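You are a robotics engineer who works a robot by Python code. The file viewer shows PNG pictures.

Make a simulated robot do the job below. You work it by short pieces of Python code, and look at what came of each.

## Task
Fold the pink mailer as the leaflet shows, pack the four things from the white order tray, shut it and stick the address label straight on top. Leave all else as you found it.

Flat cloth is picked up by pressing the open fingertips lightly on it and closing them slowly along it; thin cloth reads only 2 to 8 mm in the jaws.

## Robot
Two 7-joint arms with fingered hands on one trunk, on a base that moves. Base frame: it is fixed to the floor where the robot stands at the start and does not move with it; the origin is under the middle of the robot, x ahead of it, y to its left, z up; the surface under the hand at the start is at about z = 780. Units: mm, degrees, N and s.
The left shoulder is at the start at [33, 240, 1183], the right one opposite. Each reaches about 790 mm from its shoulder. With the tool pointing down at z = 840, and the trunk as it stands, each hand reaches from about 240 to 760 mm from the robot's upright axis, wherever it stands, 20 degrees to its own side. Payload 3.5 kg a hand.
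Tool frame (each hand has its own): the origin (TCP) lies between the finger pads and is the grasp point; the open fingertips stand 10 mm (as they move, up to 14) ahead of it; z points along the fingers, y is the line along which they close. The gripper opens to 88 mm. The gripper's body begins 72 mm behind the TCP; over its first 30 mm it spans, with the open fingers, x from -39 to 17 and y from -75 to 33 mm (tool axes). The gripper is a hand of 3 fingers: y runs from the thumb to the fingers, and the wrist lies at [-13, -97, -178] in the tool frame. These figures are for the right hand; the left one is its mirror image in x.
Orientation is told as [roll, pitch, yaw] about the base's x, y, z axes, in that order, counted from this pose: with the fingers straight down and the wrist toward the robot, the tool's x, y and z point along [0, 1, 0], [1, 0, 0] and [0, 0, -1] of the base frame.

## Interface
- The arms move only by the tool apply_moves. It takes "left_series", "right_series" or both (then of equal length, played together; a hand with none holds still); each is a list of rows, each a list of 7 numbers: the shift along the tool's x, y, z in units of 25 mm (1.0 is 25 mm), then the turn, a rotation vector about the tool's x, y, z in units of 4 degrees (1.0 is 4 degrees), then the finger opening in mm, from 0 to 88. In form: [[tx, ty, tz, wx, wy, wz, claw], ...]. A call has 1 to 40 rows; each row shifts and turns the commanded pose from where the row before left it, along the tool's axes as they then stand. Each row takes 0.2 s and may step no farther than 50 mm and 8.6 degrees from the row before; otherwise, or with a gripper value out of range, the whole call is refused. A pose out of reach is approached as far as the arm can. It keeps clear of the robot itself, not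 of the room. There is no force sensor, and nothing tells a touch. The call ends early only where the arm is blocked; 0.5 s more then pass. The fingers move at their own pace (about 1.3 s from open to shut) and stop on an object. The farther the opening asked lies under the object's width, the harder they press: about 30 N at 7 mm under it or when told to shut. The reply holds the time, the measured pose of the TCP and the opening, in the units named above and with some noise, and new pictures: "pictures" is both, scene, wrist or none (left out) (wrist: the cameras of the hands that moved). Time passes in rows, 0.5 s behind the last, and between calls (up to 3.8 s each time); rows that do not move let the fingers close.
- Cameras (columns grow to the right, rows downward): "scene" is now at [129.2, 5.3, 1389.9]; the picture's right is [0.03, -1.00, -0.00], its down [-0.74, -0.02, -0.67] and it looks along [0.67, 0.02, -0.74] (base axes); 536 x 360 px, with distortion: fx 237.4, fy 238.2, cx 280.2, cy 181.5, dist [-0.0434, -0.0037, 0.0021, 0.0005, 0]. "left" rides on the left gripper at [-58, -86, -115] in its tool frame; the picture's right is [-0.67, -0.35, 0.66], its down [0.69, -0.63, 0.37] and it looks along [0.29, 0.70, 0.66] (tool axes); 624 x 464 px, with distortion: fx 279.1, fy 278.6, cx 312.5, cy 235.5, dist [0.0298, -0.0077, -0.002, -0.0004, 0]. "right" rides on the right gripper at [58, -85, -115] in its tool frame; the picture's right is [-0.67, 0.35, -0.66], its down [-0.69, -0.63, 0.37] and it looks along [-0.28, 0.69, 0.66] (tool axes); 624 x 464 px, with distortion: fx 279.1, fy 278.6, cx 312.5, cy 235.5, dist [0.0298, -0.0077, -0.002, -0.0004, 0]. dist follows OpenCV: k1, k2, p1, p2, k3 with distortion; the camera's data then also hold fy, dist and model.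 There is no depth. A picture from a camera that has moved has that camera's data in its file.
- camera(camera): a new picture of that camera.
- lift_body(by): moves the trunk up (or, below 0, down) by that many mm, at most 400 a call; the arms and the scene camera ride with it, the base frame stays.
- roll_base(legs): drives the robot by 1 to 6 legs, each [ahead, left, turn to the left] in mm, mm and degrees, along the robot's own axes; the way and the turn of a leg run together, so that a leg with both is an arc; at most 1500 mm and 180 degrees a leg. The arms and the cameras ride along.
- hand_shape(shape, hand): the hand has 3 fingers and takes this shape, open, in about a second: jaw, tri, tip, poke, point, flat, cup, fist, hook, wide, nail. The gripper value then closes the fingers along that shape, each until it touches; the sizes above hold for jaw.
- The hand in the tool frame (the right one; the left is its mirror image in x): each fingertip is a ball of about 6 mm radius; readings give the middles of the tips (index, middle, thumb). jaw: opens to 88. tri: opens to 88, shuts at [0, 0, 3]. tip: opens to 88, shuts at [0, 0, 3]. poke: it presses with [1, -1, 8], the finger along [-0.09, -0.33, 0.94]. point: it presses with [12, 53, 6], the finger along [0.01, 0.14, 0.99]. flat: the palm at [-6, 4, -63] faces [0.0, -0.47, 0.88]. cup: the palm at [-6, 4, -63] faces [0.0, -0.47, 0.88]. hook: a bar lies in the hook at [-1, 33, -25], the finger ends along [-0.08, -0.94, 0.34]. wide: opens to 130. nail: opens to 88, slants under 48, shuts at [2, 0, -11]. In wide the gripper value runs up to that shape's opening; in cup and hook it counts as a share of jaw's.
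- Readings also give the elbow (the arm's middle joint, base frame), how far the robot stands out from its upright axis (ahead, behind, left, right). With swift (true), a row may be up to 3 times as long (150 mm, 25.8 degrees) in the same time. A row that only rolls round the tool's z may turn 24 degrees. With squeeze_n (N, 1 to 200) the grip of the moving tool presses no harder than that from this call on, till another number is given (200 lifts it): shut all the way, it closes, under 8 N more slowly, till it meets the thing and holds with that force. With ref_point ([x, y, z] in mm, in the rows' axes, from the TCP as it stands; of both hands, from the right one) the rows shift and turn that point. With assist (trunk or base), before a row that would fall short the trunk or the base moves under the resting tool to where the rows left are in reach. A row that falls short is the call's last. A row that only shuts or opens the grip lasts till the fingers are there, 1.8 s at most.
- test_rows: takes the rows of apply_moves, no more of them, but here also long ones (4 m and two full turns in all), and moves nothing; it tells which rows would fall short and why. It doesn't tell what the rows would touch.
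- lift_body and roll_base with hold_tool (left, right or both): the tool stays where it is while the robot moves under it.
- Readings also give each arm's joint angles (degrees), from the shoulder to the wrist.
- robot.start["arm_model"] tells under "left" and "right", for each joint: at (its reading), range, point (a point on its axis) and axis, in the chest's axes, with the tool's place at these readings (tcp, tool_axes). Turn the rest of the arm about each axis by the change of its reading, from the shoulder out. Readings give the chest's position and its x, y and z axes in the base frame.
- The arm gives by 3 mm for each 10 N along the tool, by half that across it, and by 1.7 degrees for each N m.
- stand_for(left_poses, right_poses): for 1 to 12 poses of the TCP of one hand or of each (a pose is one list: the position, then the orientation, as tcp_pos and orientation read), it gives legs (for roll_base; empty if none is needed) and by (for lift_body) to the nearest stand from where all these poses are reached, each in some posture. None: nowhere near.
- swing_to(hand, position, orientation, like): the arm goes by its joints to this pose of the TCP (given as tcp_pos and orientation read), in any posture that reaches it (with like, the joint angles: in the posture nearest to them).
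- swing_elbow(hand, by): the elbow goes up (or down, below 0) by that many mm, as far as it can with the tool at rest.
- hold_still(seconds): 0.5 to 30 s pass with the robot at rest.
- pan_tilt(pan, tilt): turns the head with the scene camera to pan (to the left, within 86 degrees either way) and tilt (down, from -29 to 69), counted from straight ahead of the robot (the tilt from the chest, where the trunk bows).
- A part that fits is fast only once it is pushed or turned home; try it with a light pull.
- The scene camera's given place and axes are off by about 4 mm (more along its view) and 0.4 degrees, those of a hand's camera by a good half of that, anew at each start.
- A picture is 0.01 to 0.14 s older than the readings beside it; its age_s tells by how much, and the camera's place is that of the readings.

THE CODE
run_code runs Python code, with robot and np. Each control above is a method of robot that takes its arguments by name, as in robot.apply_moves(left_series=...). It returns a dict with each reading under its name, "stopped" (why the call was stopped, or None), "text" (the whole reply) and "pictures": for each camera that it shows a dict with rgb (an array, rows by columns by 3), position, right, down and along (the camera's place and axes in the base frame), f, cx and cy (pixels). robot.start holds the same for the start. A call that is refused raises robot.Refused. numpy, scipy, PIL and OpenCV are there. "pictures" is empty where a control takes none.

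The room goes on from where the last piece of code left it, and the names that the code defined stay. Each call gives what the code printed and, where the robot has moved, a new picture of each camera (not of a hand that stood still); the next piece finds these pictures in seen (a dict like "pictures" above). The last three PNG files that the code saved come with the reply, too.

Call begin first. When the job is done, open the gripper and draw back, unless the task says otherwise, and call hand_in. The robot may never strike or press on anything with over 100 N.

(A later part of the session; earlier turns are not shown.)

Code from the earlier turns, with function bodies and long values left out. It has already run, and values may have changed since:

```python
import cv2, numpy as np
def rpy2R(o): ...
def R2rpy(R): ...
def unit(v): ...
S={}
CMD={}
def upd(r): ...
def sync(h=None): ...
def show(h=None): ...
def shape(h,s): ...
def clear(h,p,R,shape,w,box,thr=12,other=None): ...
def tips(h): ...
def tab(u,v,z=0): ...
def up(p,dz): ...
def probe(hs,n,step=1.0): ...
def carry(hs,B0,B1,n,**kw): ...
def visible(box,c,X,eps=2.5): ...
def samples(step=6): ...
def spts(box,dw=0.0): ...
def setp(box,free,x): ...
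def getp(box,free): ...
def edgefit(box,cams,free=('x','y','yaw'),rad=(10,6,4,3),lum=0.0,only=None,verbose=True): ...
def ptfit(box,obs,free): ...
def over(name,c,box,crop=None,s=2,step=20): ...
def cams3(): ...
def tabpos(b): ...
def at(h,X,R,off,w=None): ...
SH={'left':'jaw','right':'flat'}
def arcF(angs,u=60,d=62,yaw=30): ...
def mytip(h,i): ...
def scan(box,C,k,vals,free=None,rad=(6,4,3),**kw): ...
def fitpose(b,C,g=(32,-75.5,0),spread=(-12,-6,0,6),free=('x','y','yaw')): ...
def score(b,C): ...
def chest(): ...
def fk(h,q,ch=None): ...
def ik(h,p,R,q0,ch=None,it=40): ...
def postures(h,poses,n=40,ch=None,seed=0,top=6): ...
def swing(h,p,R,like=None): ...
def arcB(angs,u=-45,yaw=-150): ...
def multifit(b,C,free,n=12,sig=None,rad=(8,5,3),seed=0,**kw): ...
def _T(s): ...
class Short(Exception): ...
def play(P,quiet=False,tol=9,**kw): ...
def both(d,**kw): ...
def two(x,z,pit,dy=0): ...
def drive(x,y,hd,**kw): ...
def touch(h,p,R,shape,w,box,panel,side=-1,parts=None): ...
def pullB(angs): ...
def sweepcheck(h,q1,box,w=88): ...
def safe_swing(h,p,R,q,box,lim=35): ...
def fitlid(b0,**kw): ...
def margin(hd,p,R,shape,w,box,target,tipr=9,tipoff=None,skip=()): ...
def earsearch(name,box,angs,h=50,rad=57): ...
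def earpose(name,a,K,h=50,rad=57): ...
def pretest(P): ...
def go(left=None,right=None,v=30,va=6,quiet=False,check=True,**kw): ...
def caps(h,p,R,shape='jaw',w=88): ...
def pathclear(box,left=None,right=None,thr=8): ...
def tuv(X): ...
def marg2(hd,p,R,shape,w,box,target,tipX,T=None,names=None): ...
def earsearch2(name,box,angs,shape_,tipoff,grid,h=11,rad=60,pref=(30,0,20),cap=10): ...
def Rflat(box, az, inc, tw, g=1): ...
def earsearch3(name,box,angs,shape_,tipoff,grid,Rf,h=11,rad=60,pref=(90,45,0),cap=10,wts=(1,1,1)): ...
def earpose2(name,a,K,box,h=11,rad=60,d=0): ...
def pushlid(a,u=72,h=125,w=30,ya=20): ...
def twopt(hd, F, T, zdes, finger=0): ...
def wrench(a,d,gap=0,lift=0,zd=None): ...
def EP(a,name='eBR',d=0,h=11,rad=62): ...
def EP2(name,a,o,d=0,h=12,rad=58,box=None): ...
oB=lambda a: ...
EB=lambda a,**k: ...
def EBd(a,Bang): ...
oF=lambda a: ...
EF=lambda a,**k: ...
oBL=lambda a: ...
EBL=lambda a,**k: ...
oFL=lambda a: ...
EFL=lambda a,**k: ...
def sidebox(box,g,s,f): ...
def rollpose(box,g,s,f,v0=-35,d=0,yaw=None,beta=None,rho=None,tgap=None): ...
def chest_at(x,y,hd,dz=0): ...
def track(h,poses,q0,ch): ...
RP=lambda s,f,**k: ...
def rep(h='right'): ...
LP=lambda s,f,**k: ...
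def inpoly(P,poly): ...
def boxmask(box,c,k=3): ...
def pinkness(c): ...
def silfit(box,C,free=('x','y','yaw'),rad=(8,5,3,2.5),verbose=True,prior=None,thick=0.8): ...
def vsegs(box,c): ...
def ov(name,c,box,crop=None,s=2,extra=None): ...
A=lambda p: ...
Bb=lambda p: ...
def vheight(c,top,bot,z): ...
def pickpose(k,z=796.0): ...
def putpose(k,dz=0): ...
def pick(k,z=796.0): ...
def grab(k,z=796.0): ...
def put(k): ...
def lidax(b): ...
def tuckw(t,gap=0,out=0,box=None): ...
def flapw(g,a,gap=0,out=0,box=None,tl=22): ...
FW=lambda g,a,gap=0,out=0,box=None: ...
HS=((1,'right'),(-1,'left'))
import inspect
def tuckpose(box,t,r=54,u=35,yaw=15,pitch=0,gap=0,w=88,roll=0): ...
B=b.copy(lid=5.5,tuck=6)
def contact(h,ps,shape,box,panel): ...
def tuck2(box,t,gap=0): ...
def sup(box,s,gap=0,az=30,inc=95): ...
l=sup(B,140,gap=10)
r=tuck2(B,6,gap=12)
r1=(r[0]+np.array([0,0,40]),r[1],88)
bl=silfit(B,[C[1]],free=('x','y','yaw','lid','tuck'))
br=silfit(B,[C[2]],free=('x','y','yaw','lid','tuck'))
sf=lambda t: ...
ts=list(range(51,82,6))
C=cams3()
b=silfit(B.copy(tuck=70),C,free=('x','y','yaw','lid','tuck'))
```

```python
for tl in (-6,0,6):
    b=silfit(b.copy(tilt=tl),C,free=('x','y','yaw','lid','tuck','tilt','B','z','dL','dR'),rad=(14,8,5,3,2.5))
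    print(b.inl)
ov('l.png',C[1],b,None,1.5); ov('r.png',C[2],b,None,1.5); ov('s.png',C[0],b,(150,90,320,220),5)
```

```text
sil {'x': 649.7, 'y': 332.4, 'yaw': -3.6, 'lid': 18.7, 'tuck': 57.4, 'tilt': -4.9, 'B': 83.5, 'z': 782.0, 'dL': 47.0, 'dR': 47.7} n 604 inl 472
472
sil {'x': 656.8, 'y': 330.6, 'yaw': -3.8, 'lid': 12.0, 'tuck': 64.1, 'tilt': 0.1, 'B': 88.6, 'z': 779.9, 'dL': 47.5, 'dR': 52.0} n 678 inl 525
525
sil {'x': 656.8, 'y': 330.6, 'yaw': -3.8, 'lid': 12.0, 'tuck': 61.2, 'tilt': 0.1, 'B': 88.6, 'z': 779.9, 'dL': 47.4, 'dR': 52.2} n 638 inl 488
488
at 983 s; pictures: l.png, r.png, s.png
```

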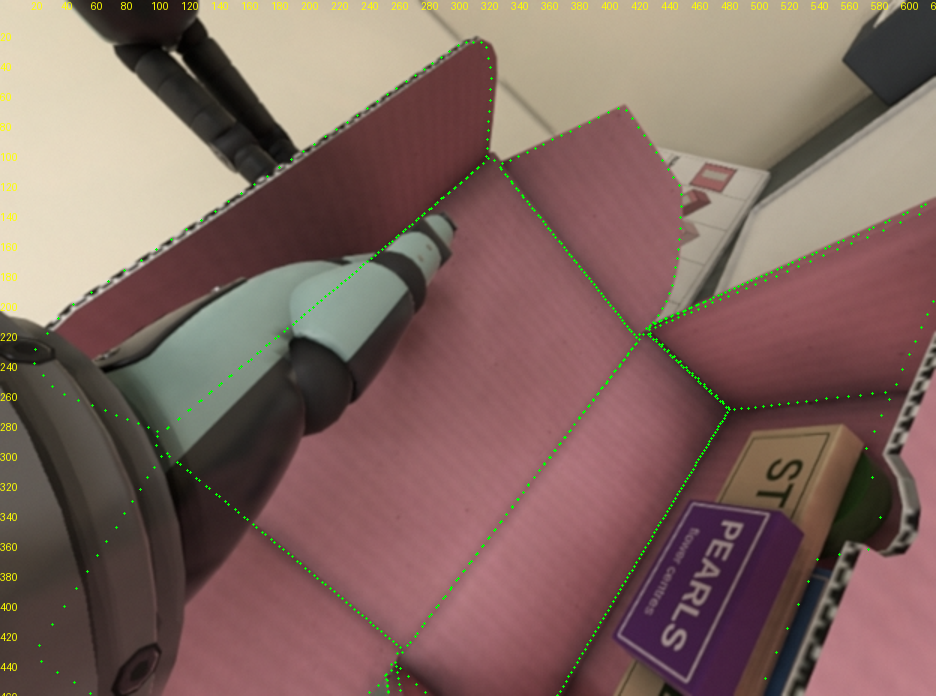

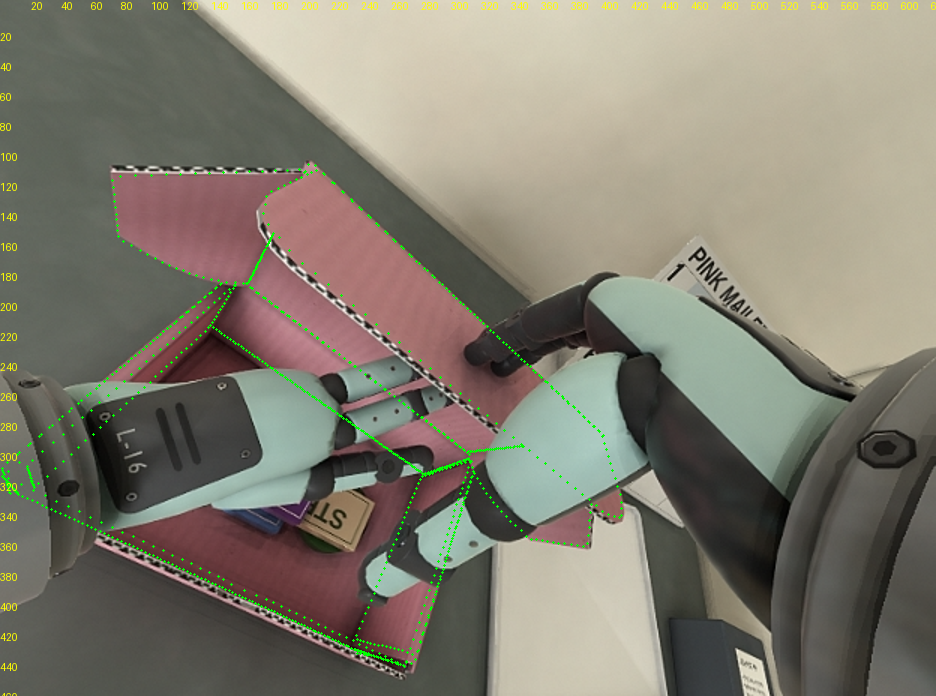

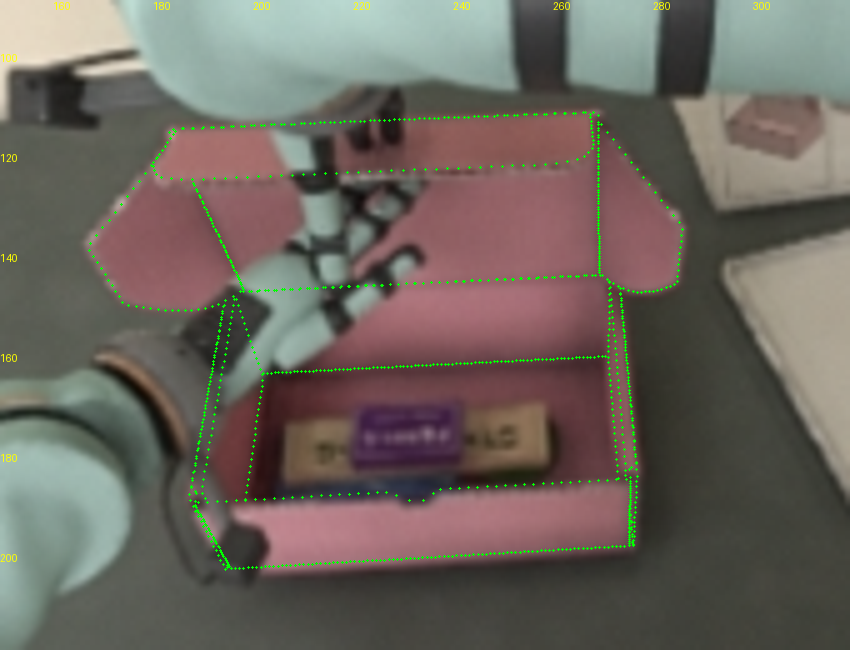

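```python
Bs=b.copy(tilt=0,B=88.6,lid=12,tuck=63); Bs.z=781.7
r=CMD['right']; l=CMD['left']
go(right=[(r[0]+B.M@np.array([0,8,14]),r[1],88),(r[0]+B.M@np.array([0,35,35]),r[1],88),(r[0]+B.M@np.array([0,55,70]),r[1],88)],v=8)
C=cams3()
for Bq in (83.4,88.6):
    b=silfit(Bs.copy(tuck=25,lid=6+83.4-Bq+3,B=Bq),C,free=('x','y','yaw','lid','tuck','B','dL','dR'),rad=(20,12,8,5,3,2.5))
ov('l.png',C[1],b,None,1.5); ov('r.png',C[2],b,None,1.5); ov('s.png',C[0],b,(150,80,320,220),5)
```

```text
right p [ 679.4  330.2 1087.1] rpy [ 0.4  0.3 -9. ] w 85.3 err [-1.6 -0.6 -1.8] dang 0.6 q [  98   24  -65   70   90 -109  111] elb [ 451   80 1225]
sil {'x': 649.2, 'y': 330.7, 'yaw': -3.1, 'lid': 9.0, 'tuck': 40.1, 'B': 81.0, 'dL': 45.0, 'dR': 52.3} n 561 inl 446
sil {'x': 649.2, 'y': 330.7, 'yaw': -3.1, 'lid': 9.0, 'tuck': 40.1, 'B': 81.0, 'dL': 45.0, 'dR': 52.3} n 561 inl 447
at 986 s; pictures: scene, right, l.png, r.png, s.png
```

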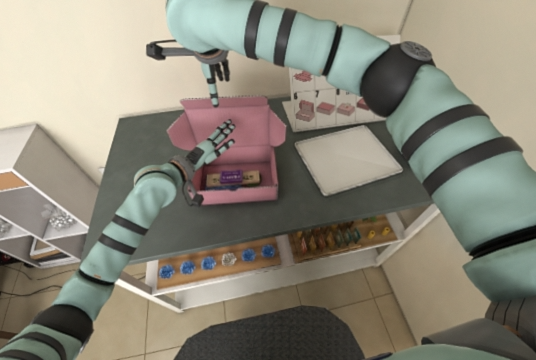

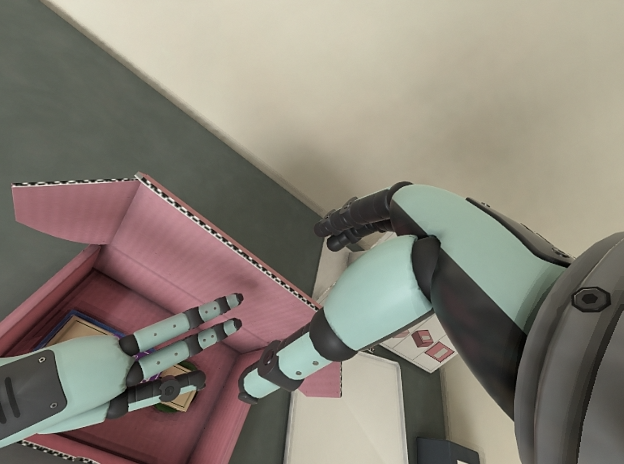

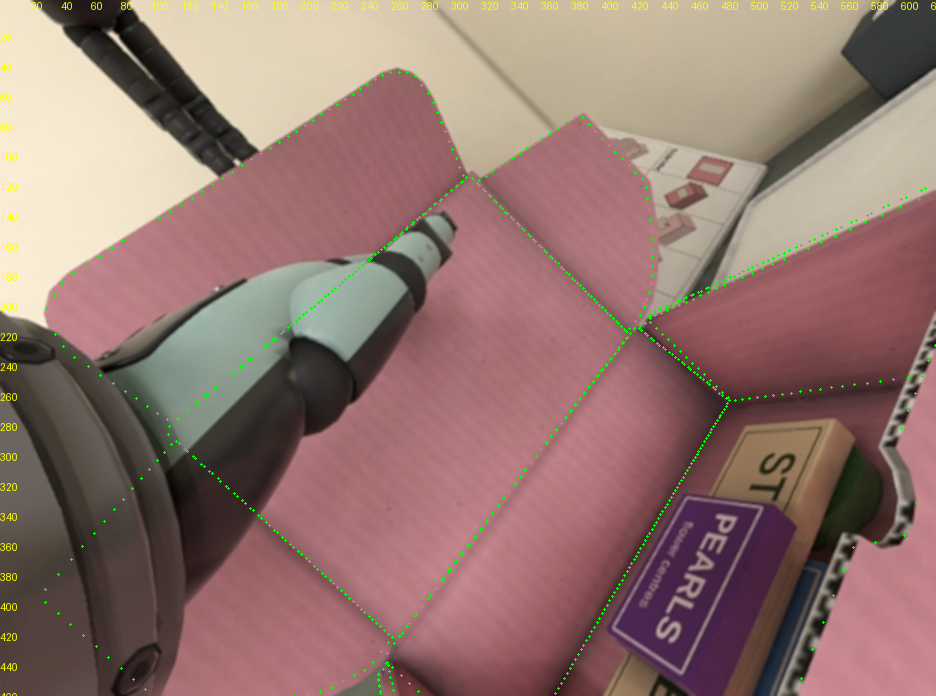

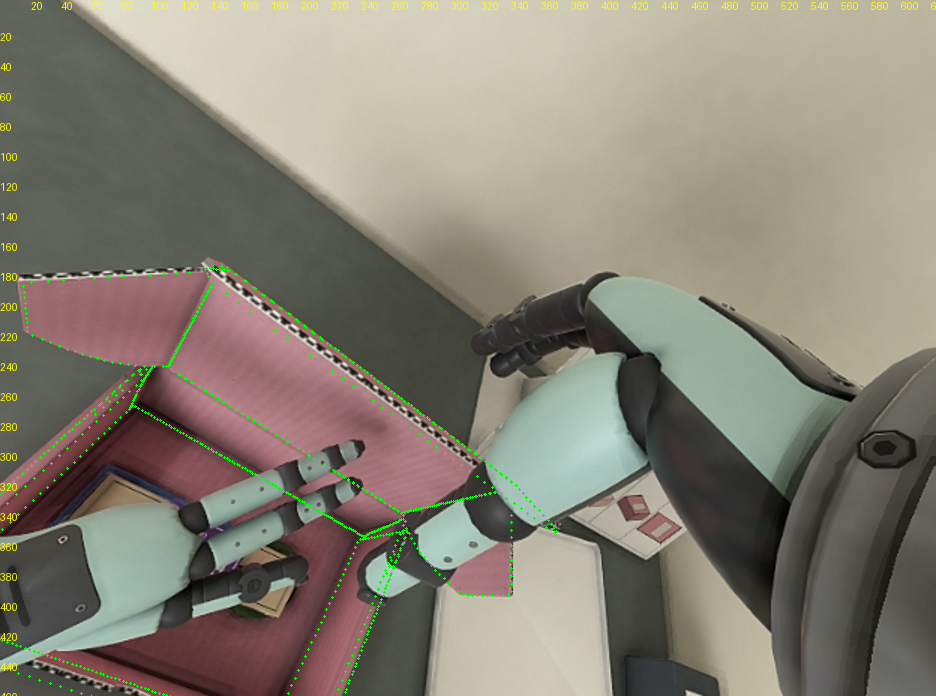

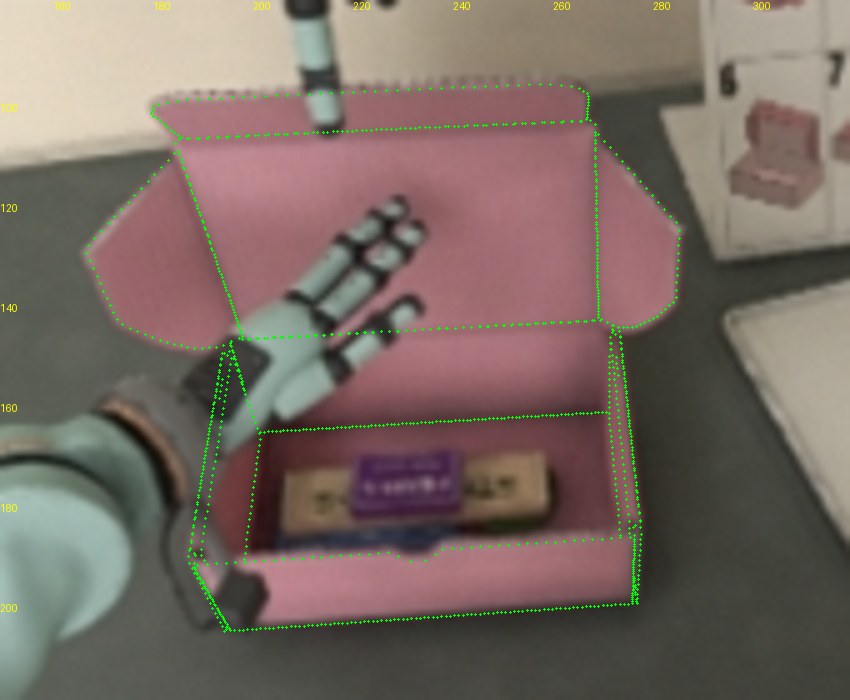

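```python
B=b.copy(B=81.5,lid=8.5); B.x=649.5
def atE(box,e,**kw): return box.copy(lid=180-box.a['B']-e,**kw)
def corner(g,box,e,phi,r,cu,cn,L=68,sT=103,sF=122,gap=0,gapT=0):
    hd='right' if g>0 else 'left'; b=atE(box,e,dL=phi,dR=phi); eu,es,en=lidax(b)
    T=b.pt('dR' if g>0 else 'dL',g*(109.5+r),150.5+sT,-7.2-gapT)
    F0=b.pt('lid',0,150.5+sF,-7.2-gap); d=T-F0
    du=np.sqrt(L*L-(d@es)**2-(d@en)**2); F=F0+eu*(d@eu-g*du)
    z=unit(-cu*g*eu+cn*en-es); best=None
    for f in (0,1):
        p,R,w=twopt(hd,F,T,z,f); o=p+R@np.array([(-9 if f==0 else 5)*g,w/2+6,3])
        if (F-o)@en>-0.5 or best is None: best=(p,R,w)
    return (best[0],best[1],round(L-11.8))
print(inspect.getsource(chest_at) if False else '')
for cu,cn in ((0.3,0),(0.6,0.3),(0.9,0.5),(1.3,0.9),(2,1.5),(0.6,0),(1,0)):
    print('cu,cn',cu,cn)
    for e,phi,r in ((90,50,52),(90,95,40),(38,95,40)):
        ps=corner(1,B,e,phi,r,cu,cn); bb=atE(B,e,dL=phi,dR=phi)
        print('  ',e,phi,np.round(R2rpy(B.M.T@B.M@ps[1])),np.round(B.inv(ps[0])),clear('right',ps[0],ps[1],'jaw',ps[2],bb,thr=15),contact('right',ps,'jaw',bb,'lid')[2],contact('right',ps,'jaw',bb,'dR')[2])
```

```text
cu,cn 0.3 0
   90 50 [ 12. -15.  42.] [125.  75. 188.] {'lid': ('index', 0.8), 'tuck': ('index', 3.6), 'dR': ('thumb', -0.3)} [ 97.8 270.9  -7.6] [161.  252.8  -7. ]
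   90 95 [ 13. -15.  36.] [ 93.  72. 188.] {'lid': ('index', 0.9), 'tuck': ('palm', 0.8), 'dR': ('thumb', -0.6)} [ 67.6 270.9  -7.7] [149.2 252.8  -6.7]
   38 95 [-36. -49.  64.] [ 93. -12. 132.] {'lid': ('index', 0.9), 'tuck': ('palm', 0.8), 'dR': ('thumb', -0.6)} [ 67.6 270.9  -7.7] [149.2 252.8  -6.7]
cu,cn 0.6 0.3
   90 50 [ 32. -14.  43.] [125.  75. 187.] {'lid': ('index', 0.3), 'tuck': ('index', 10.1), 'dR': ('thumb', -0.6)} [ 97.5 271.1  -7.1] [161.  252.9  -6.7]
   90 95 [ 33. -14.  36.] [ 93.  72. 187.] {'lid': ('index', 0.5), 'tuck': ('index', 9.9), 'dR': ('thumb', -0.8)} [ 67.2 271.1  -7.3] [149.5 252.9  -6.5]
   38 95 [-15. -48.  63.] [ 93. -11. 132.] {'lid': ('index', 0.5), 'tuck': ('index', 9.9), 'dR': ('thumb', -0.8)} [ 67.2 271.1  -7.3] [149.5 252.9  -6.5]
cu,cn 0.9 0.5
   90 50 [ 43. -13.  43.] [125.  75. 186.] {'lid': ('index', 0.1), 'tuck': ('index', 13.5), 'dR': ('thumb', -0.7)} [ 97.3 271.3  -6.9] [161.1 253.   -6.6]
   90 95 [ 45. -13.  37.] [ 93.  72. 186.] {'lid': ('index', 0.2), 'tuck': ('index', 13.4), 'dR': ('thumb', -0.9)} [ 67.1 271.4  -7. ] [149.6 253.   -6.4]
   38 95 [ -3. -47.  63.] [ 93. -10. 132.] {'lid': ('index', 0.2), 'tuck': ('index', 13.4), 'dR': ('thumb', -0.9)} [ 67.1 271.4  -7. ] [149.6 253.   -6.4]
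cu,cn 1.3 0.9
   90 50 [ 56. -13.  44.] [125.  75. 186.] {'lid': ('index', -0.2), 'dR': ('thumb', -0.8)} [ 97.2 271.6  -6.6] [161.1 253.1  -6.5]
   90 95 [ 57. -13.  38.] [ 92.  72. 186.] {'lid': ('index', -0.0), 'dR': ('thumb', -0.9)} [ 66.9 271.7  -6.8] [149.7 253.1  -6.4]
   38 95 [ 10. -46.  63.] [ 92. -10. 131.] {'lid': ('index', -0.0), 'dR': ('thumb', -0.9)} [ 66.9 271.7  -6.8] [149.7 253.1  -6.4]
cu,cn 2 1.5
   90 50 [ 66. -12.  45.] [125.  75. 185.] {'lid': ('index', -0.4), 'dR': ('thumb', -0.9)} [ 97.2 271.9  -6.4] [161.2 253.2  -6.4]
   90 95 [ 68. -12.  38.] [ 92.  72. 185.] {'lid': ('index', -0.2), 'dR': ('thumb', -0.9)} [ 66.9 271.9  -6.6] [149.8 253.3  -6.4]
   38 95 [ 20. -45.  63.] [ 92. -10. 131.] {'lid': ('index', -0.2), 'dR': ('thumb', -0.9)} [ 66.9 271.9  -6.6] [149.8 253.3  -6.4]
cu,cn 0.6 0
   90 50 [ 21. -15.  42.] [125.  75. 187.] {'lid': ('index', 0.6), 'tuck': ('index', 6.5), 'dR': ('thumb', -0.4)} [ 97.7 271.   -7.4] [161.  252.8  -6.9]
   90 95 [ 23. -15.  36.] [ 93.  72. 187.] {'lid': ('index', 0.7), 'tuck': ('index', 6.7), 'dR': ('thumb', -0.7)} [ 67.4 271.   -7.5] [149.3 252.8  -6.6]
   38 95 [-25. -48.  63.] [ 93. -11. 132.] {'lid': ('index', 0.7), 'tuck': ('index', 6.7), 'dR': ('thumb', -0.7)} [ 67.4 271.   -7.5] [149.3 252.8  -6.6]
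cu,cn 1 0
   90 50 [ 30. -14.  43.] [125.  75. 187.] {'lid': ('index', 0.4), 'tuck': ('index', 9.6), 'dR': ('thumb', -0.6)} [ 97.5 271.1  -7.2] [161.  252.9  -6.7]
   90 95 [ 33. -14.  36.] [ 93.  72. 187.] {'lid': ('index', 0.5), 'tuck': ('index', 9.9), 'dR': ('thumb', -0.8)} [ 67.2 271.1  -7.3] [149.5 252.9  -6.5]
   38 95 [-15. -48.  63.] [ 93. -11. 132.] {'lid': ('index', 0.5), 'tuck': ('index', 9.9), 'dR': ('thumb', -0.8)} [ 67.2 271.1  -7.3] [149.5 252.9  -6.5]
at 986 s; pictures: none, as the robot has not moved
```

```python
import io,contextlib
def quietly(f,*a,**k):
    with contextlib.redirect_stdout(io.StringIO()): return f(*a,**k)
cu,cn=0.9,0.5
seq=lambda g,box:[corner(g,box,e,phi,r,cu,cn) for e,phi,r in ((90,50,52),(90,95,40),(64,95,40),(36,95,40))]
for x in (100,140,180):
    ch=chest_at(x,358,-3,0)
    for g,h in HS:
        res=quietly(postures,h,seq(g,B),ch=ch)
        print(x,h)
        for m,q in res[:3]: print('   m%.0f'%m,np.round(q[0]),np.round(q[-1]))
print(S['robot x, y, heading'],S['stands out'],S['left_joint angles'],S['right_joint angles'])
```

```text
100 right
   m9 [  77.   19.   23.   11.   94. -106.  -16.] [  31.   -9.   28.   87.   96. -102.  -48.]
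   m3 [  81.   16.   90.   11.   29. -110.  -19.] [  92.  -20.  132.   87.   55. -151.  -68.]
   m3 [ 82.  16.  98.  11. 130. 110.  89.] [ 92. -20. 133.  87. 109. 151. -14.]
100 left
   m9 [  77.   19.   30.   11.   88. -107.  -16.] [  34.  -14.   36.   87.   95. -108.  -47.]
   m3 [  81.   16.   90.   11.   29. -110.  -19.] [  91.  -20.  132.   87.   56. -152.  -67.]
   m3 [ 82.  16.  98.  11. 130. 110.  89.] [ 91. -20. 132.  87. 109. 152. -14.]
140 right
   m47 [ 77.  47. -83.  52. -34.  69. 112.] [ 34.  52. -46.  97. -34.  24.  71.]
   m37 [  57.   27.  -10.   51. -116.   99.  121.] [  18.   16.   -3.   96. -109.   67.   91.]
   m37 [ 57.  27. -11.  51. 125. -99.   2.] [ 18.  14.  -0.  96. 107. -71. -51.]
140 left
   m46 [ 78.  47. -83.  53. -33.  68. 112.] [ 34.  52. -46.  98. -33.  24.  71.]
   m37 [  56.   27.  -11.   52. -116.   98.  122.] [  18.   16.   -3.   97. -109.   67.   92.]
   m36 [ 56.  27. -11.  52. 125. -98.   2.] [ 18.  13.  -1.  97. 106. -70. -51.]
180 right
   m38 [ 70.  55. -73.  70. -41.  61. 121.] [ 25.  52. -40. 106. -46.  23.  80.]
   m37 [ 48.  31. -12.  69. 126. -95.   8.] [ 11.  14.  -1. 105. 106. -70. -49.]
   m35 [  91.   54. -112.   70.   -0.   59.   98.] [ 37.  61. -59. 107.   9.  19.  35.]
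180 left
   m38 [ 71.  55. -74.  70. -39.  59. 122.] [ 25.  52. -41. 106. -47.  21.  82.]
   m37 [ 48.  31. -13.  69. 125. -94.   8.] [ 11.  14.  -3. 105. 105. -68. -49.]
   m35 [  91.   54. -112.   70.    1.   58.   98.] [ 37.  60. -58. 107.   7.  17.  37.]
[77.2, 281.6, 3.5] [668.0, 265.0, 400.0, 309.0] [31.8, 22.5, -26.6, 91.6, 57.3, -30.1, -9.6] [97.9, 24.4, -65.3, 70.4, 90.3, -109.3, 111.0]
at 986 s; pictures: none, as the robot has not moved
```

```python
for h,w in (('left',0),('right',88)): sync(h); CMD[h][2]=w
l=CMD['left']; r=CMD['right']
Rr=rpy2R([25,-15,45]); Rl=rpy2R([-25,-15,-45])
Lp=[(l[0]+np.array([-70,30,15]),l[1],0),(np.array([520,450,1000]),rpy2R([-10,-25,-42]),0),(np.array([520,470,1060]),Rl,0)]
Rp=[(r[0]+np.array([0,-40,25]),r[1],88),(np.array([620,170,1110]),rpy2R([10,-5,15]),88),(np.array([540,130,1060]),Rr,88)]
pathclear(B,left=Lp,right=Rp,thr=25)
go(left=Lp,right=Rp,v=30,va=6)
```

```text
clear: {}
left p [ 518.9  469.1 1059.7] rpy [-25.  -14.8 -44.5] w 0.2 err [-1.1 -0.9 -0.3] dang 0.5 q [ 40  60 -17 111 122 -75  20] elb [ 261  772 1079]
right p [ 541.9  129.7 1060.3] rpy [ 24.7 -15.3  45. ] w 85.3 err [ 1.9 -0.3  0.3] dang 0.4 q [ 39  71 -22 114 122 -61  17] elb [ 288 -206 1119]
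at 991 s; pictures: scene, right, left
```

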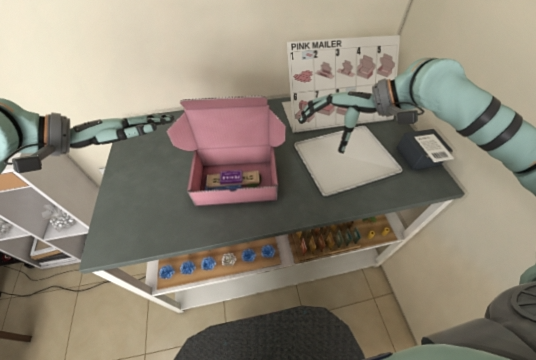

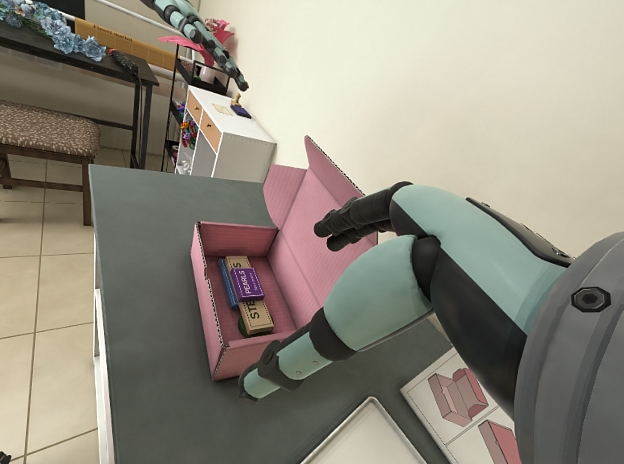

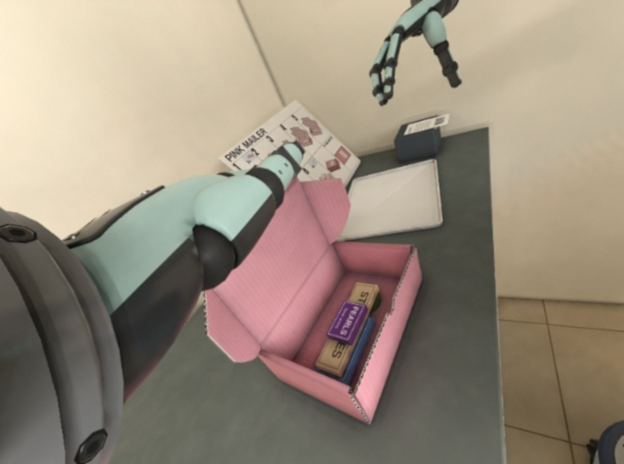

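```python
shape('left','jaw'); SH['left']='jaw'; sync('left'); CMD['left'][2]=88
drive(165,358,-3)
for h in ('left','right'): sync(h); CMD[h][2]=88
r=robot.pan_tilt(pan=0,tilt=48); upd(r)
print(S['robot x, y, heading'],S['chest position']); show('left'); show('right')
C=cams3()
b=silfit(B,C,free=('x','y','yaw','lid','tuck','B','dL','dR','F'),rad=(12,8,5,3,2.5))
ov('l.png',C[1],b,'auto',3); ov('r.png',C[2],b,'auto',3); ov('s.png',C[0],b,'auto',5)
```

```text
None [164.5, 359.5, -3.3]
[164.3, 359.3, -3.3] [168.4, 360.5, 1185.6]
left p [ 625.7  495.3 1060.3] rpy [-25.  -14.9 -51.6] w 80.1 err [ 0.  -0.5 -0.5] dang 0.1 q [ 40  60 -17 111 122 -75  20] elb [ 402  824 1082]
right p [ 609.5  154.7 1060.4] rpy [ 25.  -14.9  38.5] w 85.3 err [-0.5 -1.  -1.3] dang 0.1 q [ 39  71 -22 114 122 -61  18] elb [ 325 -150 1123]
sil {'x': 651.4, 'y': 331.9, 'yaw': -2.9, 'lid': 5.7, 'tuck': 37.7, 'B': 84.7, 'dL': 45.4, 'dR': 54.2, 'F': 86.2} n 1062 inl 766
at 995 s; pictures: scene, right, left, l.png, r.png, s.png
```

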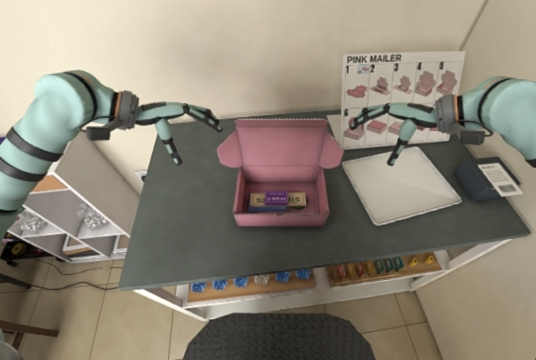

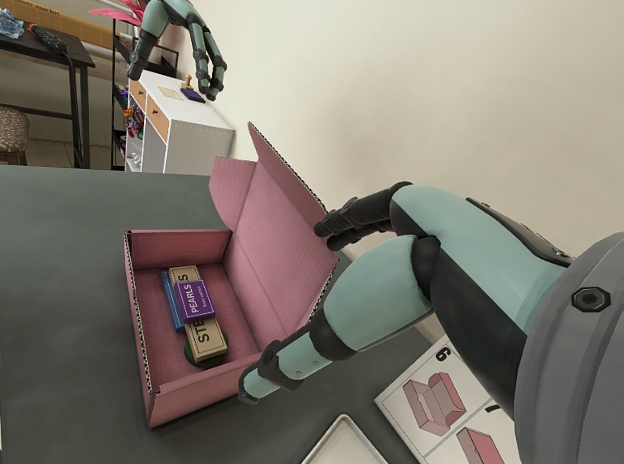

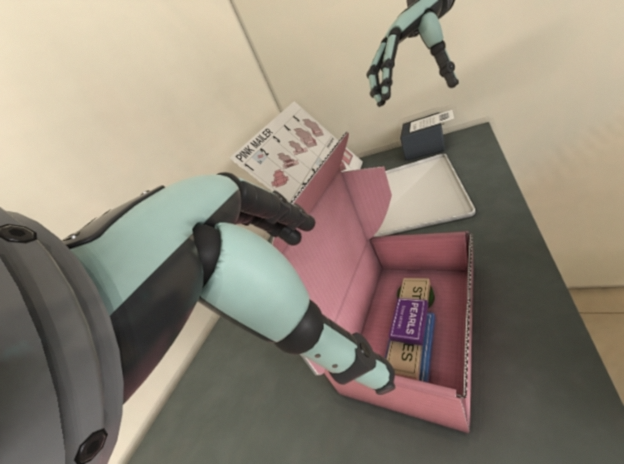

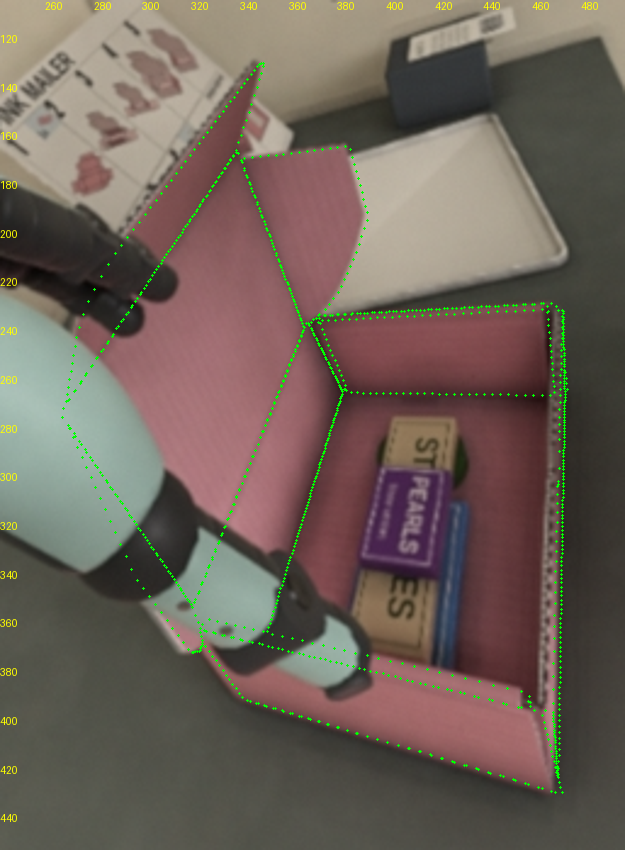

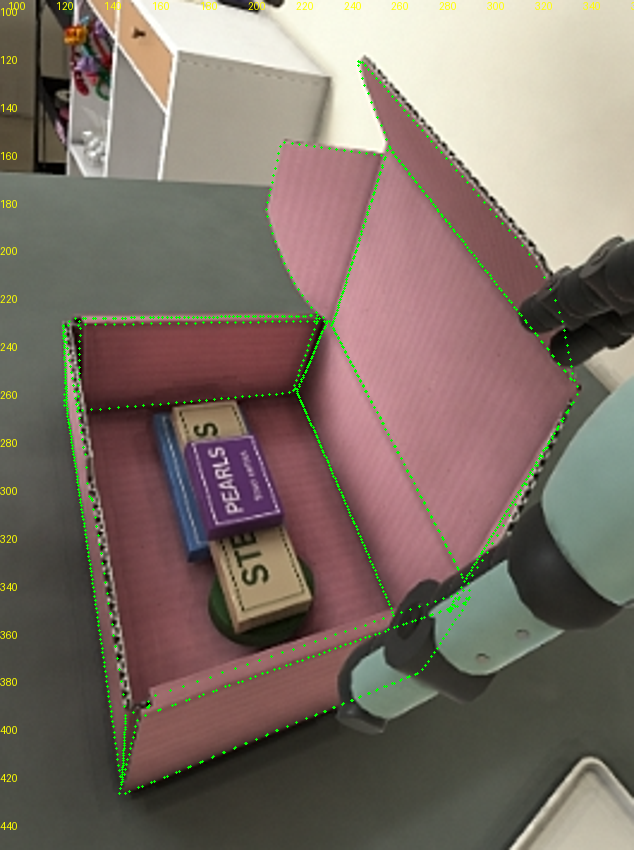

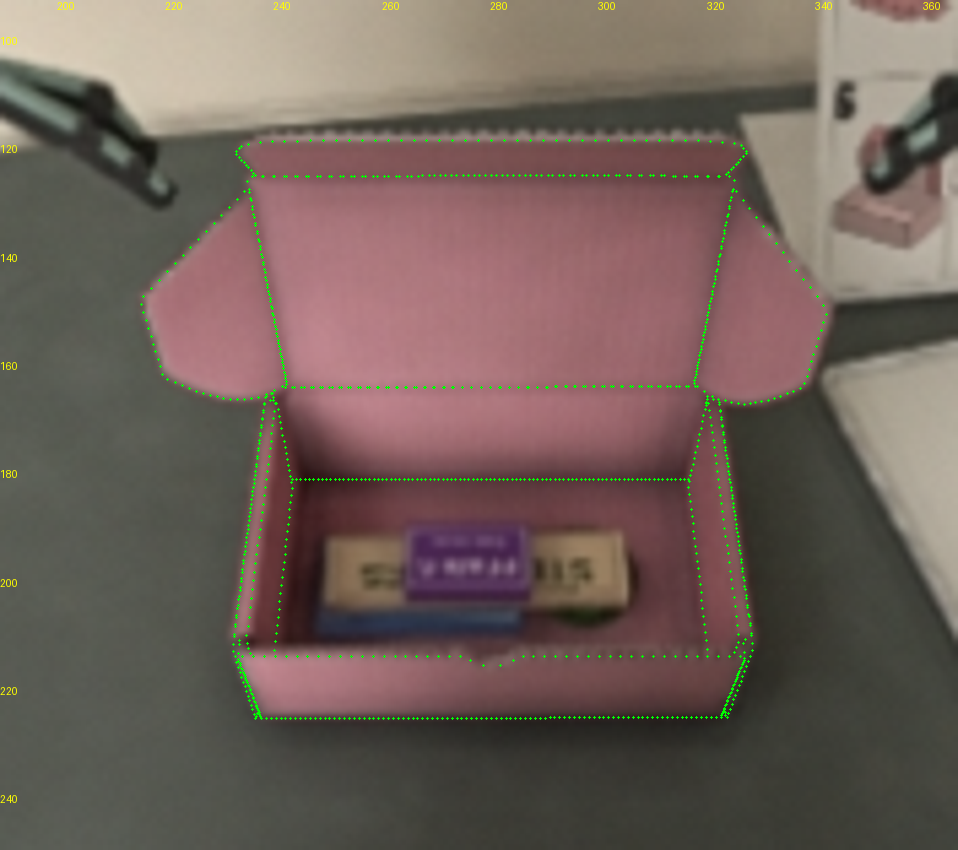

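```python
B=b.copy(F=89,B=84,lid=6.3,tuck=38.5); B.x=651
e0=180-B.a['B']-B.a['lid']; ph0={1:54,-1:45.5}
W={}
for g,h in HS:
    p,R,w=corner(g,B,e0,ph0[g],52,cu,cn,gap=7,gapT=7)
    W[h]=[(p-R[:,2]*110,R,w),(p-R[:,2]*40,R,w),(p,R,w)]
pathclear(B,left=W['left'],right=W['right'],thr=15)
go(left=W['left'][:2],right=W['right'][:2],v=25,va=5)
for h in ('left','right'): sync(h); CMD[h][2]=56
go(left=W['left'][2:],right=W['right'][2:],v=10,va=5)
rep('left'); rep('right')
C=cams3()
b=silfit(B,C,free=('x','y','yaw','lid','tuck','dL','dR'),rad=(8,5,3,2.5))
ov('l.png',C[1],b,None,1.5); ov('r.png',C[2],b,None,1.5); ov('s.png',C[0],b,'auto',5)
```

```text
clear: {('left', 'lid'): (('index', 7.0), '24/24'), ('left', 'dL'): (('thumb', 6.2), '24/24'), ('right', 'lid'): (('index', 7.2), '24/24'), ('right', 'dR'): (('thumb', 6.5), '24/24')}
left p [752.8 482.  997.3] rpy [-42.5 -13.7 -50.7] w 55.7 err [-0.  -0.6  0.3] dang 0.3 q [ 58  37 -22  56 137 -95   2] elb [ 489  709 1069]
right p [730.3 169.6 995.1] rpy [ 44.7 -13.4  36.8] w 55.9 err [-0.8 -1.  -0.7] dang 0.1 q [ 53  43 -27  65 138 -82   3] elb [ 426  -51 1062]
left p [737.2 458.  966.7] rpy [-42.5 -13.6 -50.2] w 55.7 err [ 0.8 -2.1 -1.6] dang 0.3 q [ 53  35 -22  62 133 -89   1] elb [ 475  709 1040]
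right p [719.8 198.1 968. ] rpy [ 44.7 -13.4  36.8] w 55.9 err [ 0.3  1.  -0.2] dang 0.1 q [ 50  41 -28  69 133 -76   2] elb [ 419  -43 1043]
[array([-102.1,   97.9,  193.8]), array([-107.9,  106.9,  184.9]), array([-154.3,   55.9,  175.7])] 55.7 err [ 2.   0.9 -1.6]
[array([104.9,  97.8, 195.4]), array([111.1, 105.6, 185.9]), array([149.9,  49.5, 176. ])] 55.9 err [-1.   0.2 -0.2]
sil {'x': 651.4, 'y': 329.5, 'yaw': -2.9, 'lid': 6.7, 'tuck': 37.0, 'dL': 42.5, 'dR': 54.0} n 842 inl 541
at 1001 s; pictures: scene, right, left, l.png, r.png, s.png
```

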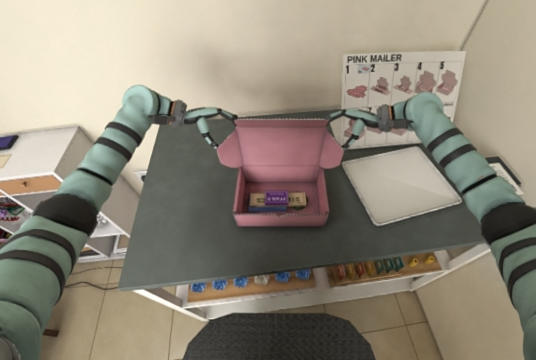

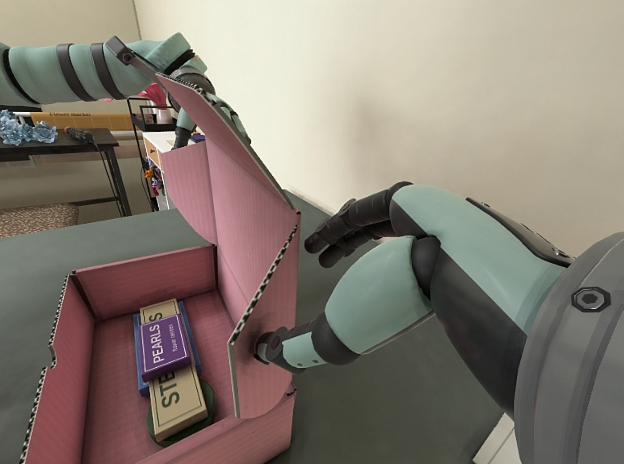

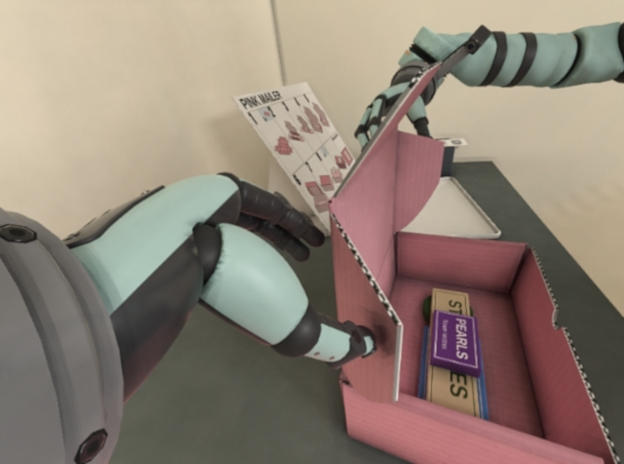

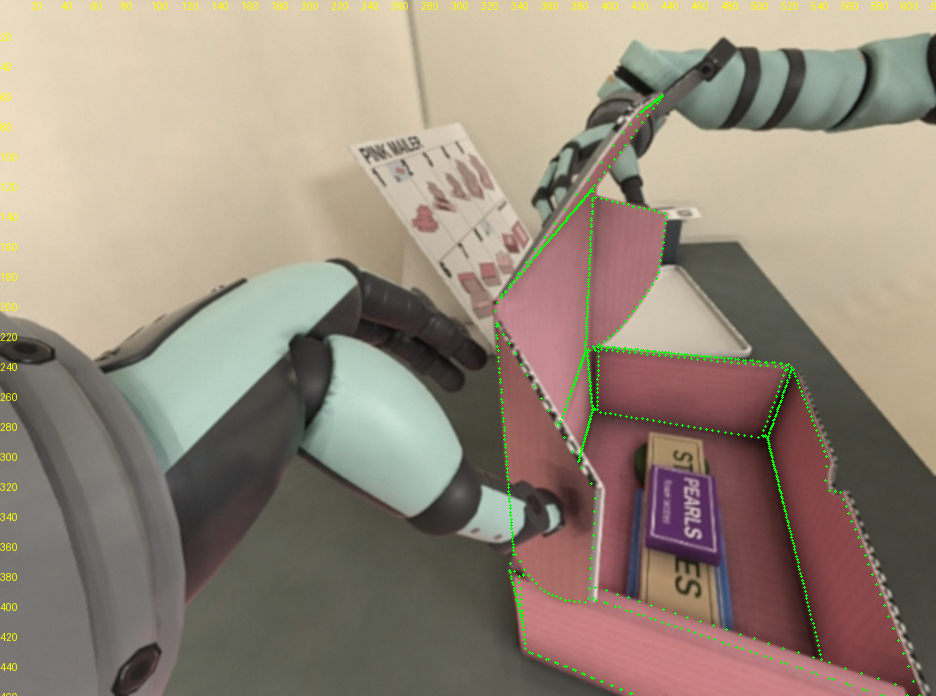

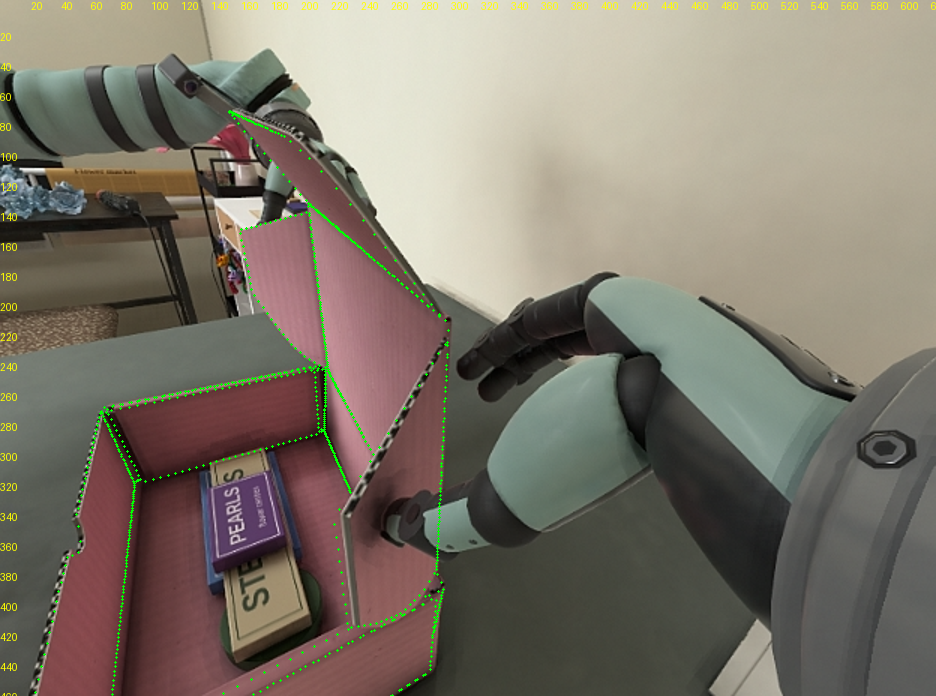

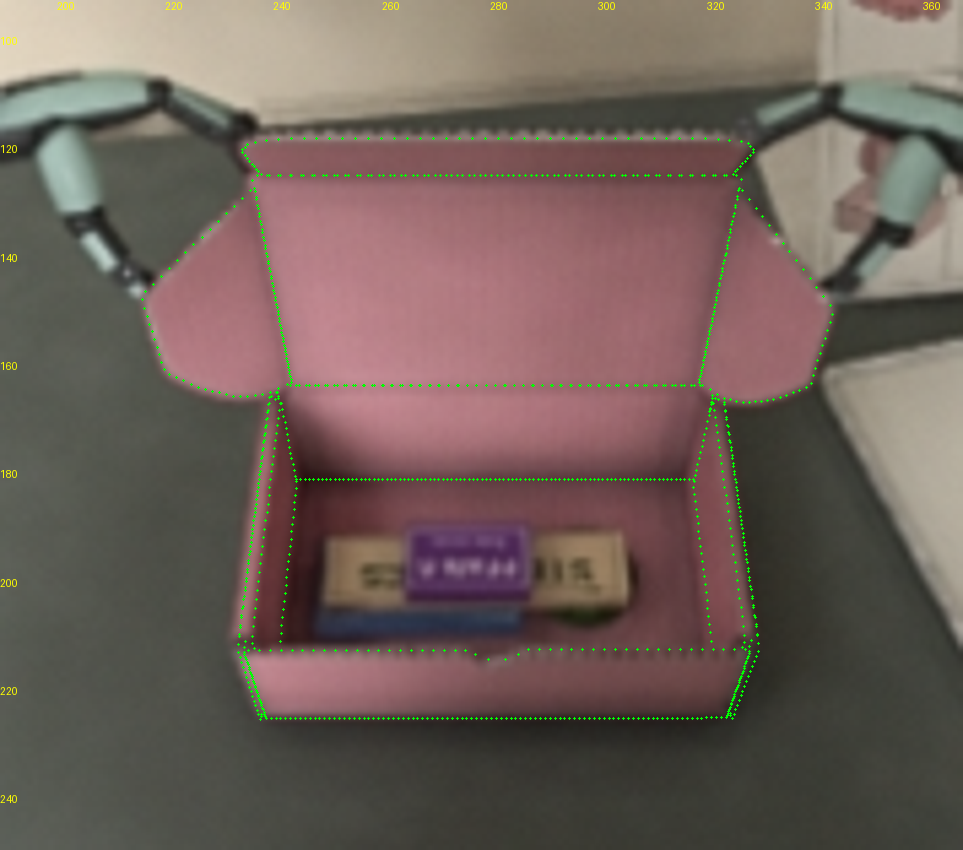

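```python
B.y=330.8; B.x=651.2
for h in ('left','right'): sync(h); CMD[h][2]=56
ph1={1:96,-1:94}
def pushp(g,lam,e=None,box=None): 
    return corner(g,box or B,e or e0,ph0[g]+(ph1[g]-ph0[g])*lam,52-11*lam,cu,cn)
lams=[0,.15,.3,.45,.6]
go(left=[pushp(-1,l) for l in lams],right=[pushp(1,l) for l in lams],v=6,va=4)
rep('left'); rep('right')
C=cams3()
b=silfit(B.copy(dL=72,dR=77),C,free=('x','y','yaw','lid','dL','dR'),rad=(8,5,3,2.5))
ov('s.png',C[0],b,'auto',5)
```

```text
left p [723.4 437.6 969.4] rpy [-45.3 -13.5 -41.1] w 59.4 err [-0.9  1.6  1.3] dang 0.1 q [ 46  36 -22  75 123 -76   9] elb [ 453  725 1018]
right p [713.  220.  968.1] rpy [ 45.8 -13.6  33.5] w 57.5 err [ 0.4 -1.3  0. ] dang 0.2 q [ 48  40 -28  76 127 -69   6] elb [ 414  -45 1032]
[array([-85.5,  89.1, 196.7]), array([-92.2,  96.9, 187.3]), array([-130.2,   37.9,  176.7])] 59.4 err [-1.5 -1.   1.3]
[array([ 83.6,  91. , 195.7]), array([ 90.1,  98.4, 186. ]), array([126.6,  37.7, 175.1])] 57.5 err [1.3 0.5 0. ]
sil {'x': 652.2, 'y': 330.9, 'yaw': -3.2, 'lid': 7.2, 'dL': 77.8, 'dR': 79.8} n 727 inl 562
at 1003 s; pictures: scene, right, left, s.png
```

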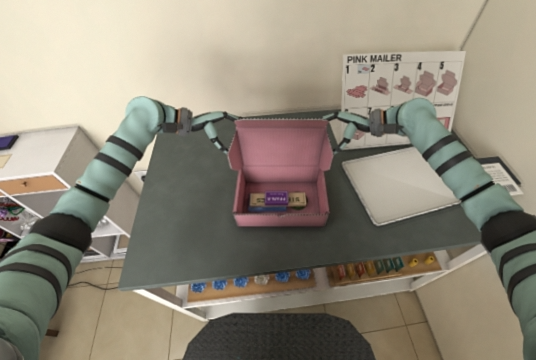

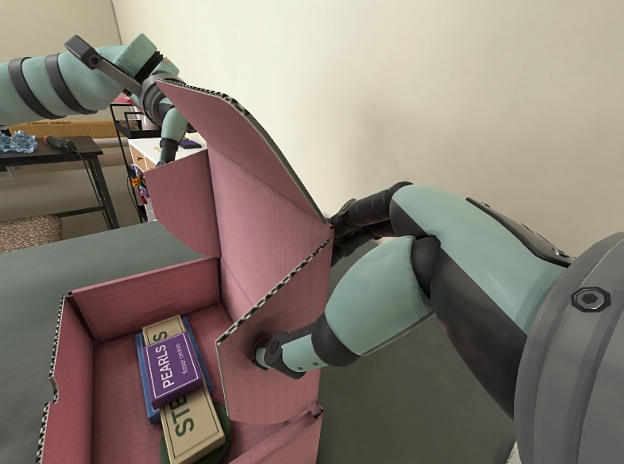

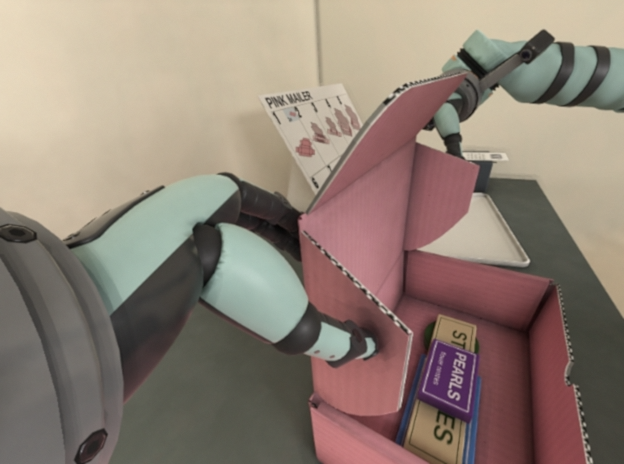

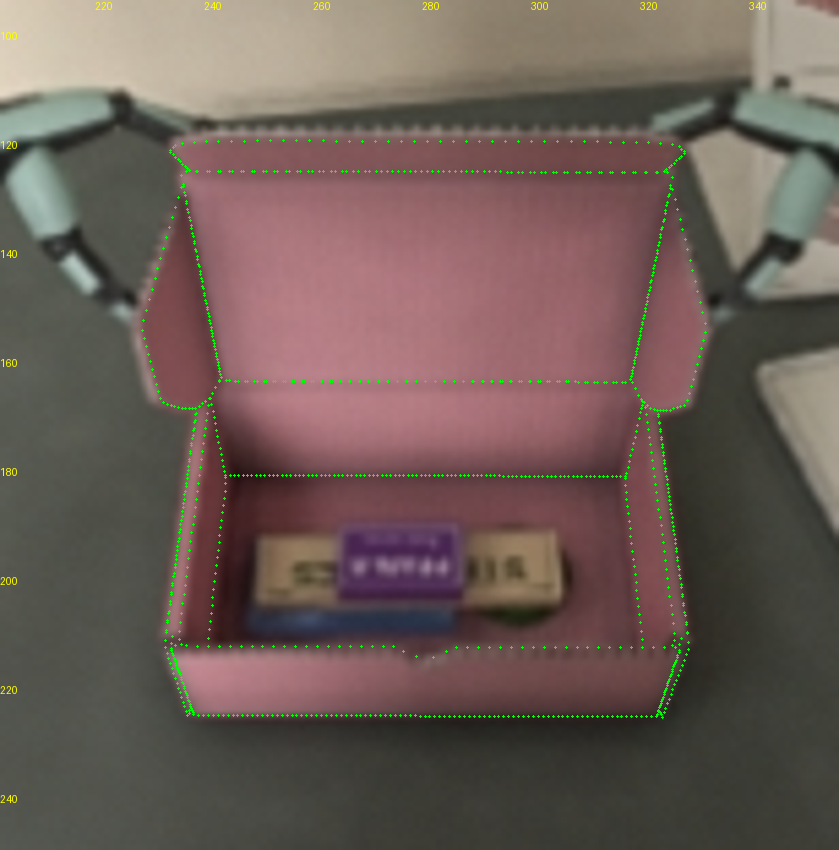

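```python
lams=[.72,.85,.97]
go(left=[pushp(-1,l) for l in lams],right=[pushp(1,l) for l in lams],v=5,va=4)
rep('left'); rep('right')
C=cams3()
b=silfit(B.copy(dL=92,dR=94),C,free=('x','y','yaw','lid','dL','dR'),rad=(8,5,3,2.5))
ov('s.png',C[0],b,'auto',5); ov('l.png',C[1],b,(280,100,624,464),2.5); ov('r.png',C[2],b,(30,100,380,464),2.5)
```

```text
left p [723.6 423.6 968.8] rpy [-45.3 -13.2 -41. ] w 37.0 err [-0.1  1.4  0.7] dang 0.6 q [ 47  35 -23  76 122 -74  10] elb [ 456  718 1019]
right p [713.4 233.7 968.8] rpy [ 45.2 -13.7  35.5] w 54.9 err [-0.7 -0.3  0.7] dang 0.2 q [ 49  39 -29  74 127 -70   5] elb [ 418  -36 1034]
[array([-78.9,  80.8, 193.5]), array([-85. ,  89.4, 183.8]), array([-111.5,   47.4,  179.4])] 37.0 err [-1.3 -0.2  0.7]
[array([ 69.1,  89.9, 196.4]), array([ 75.4,  97.6, 186.8]), array([113.9,  39.8, 177.8])] 54.9 err [ 0.3 -0.6  0.7]
sil {'x': 649.3, 'y': 320.2, 'yaw': 0.3, 'lid': 6.8, 'dL': 86.1, 'dR': 107.3} n 765 inl 601
at 1004 s; pictures: scene, right, left, s.png, l.png, r.png
```

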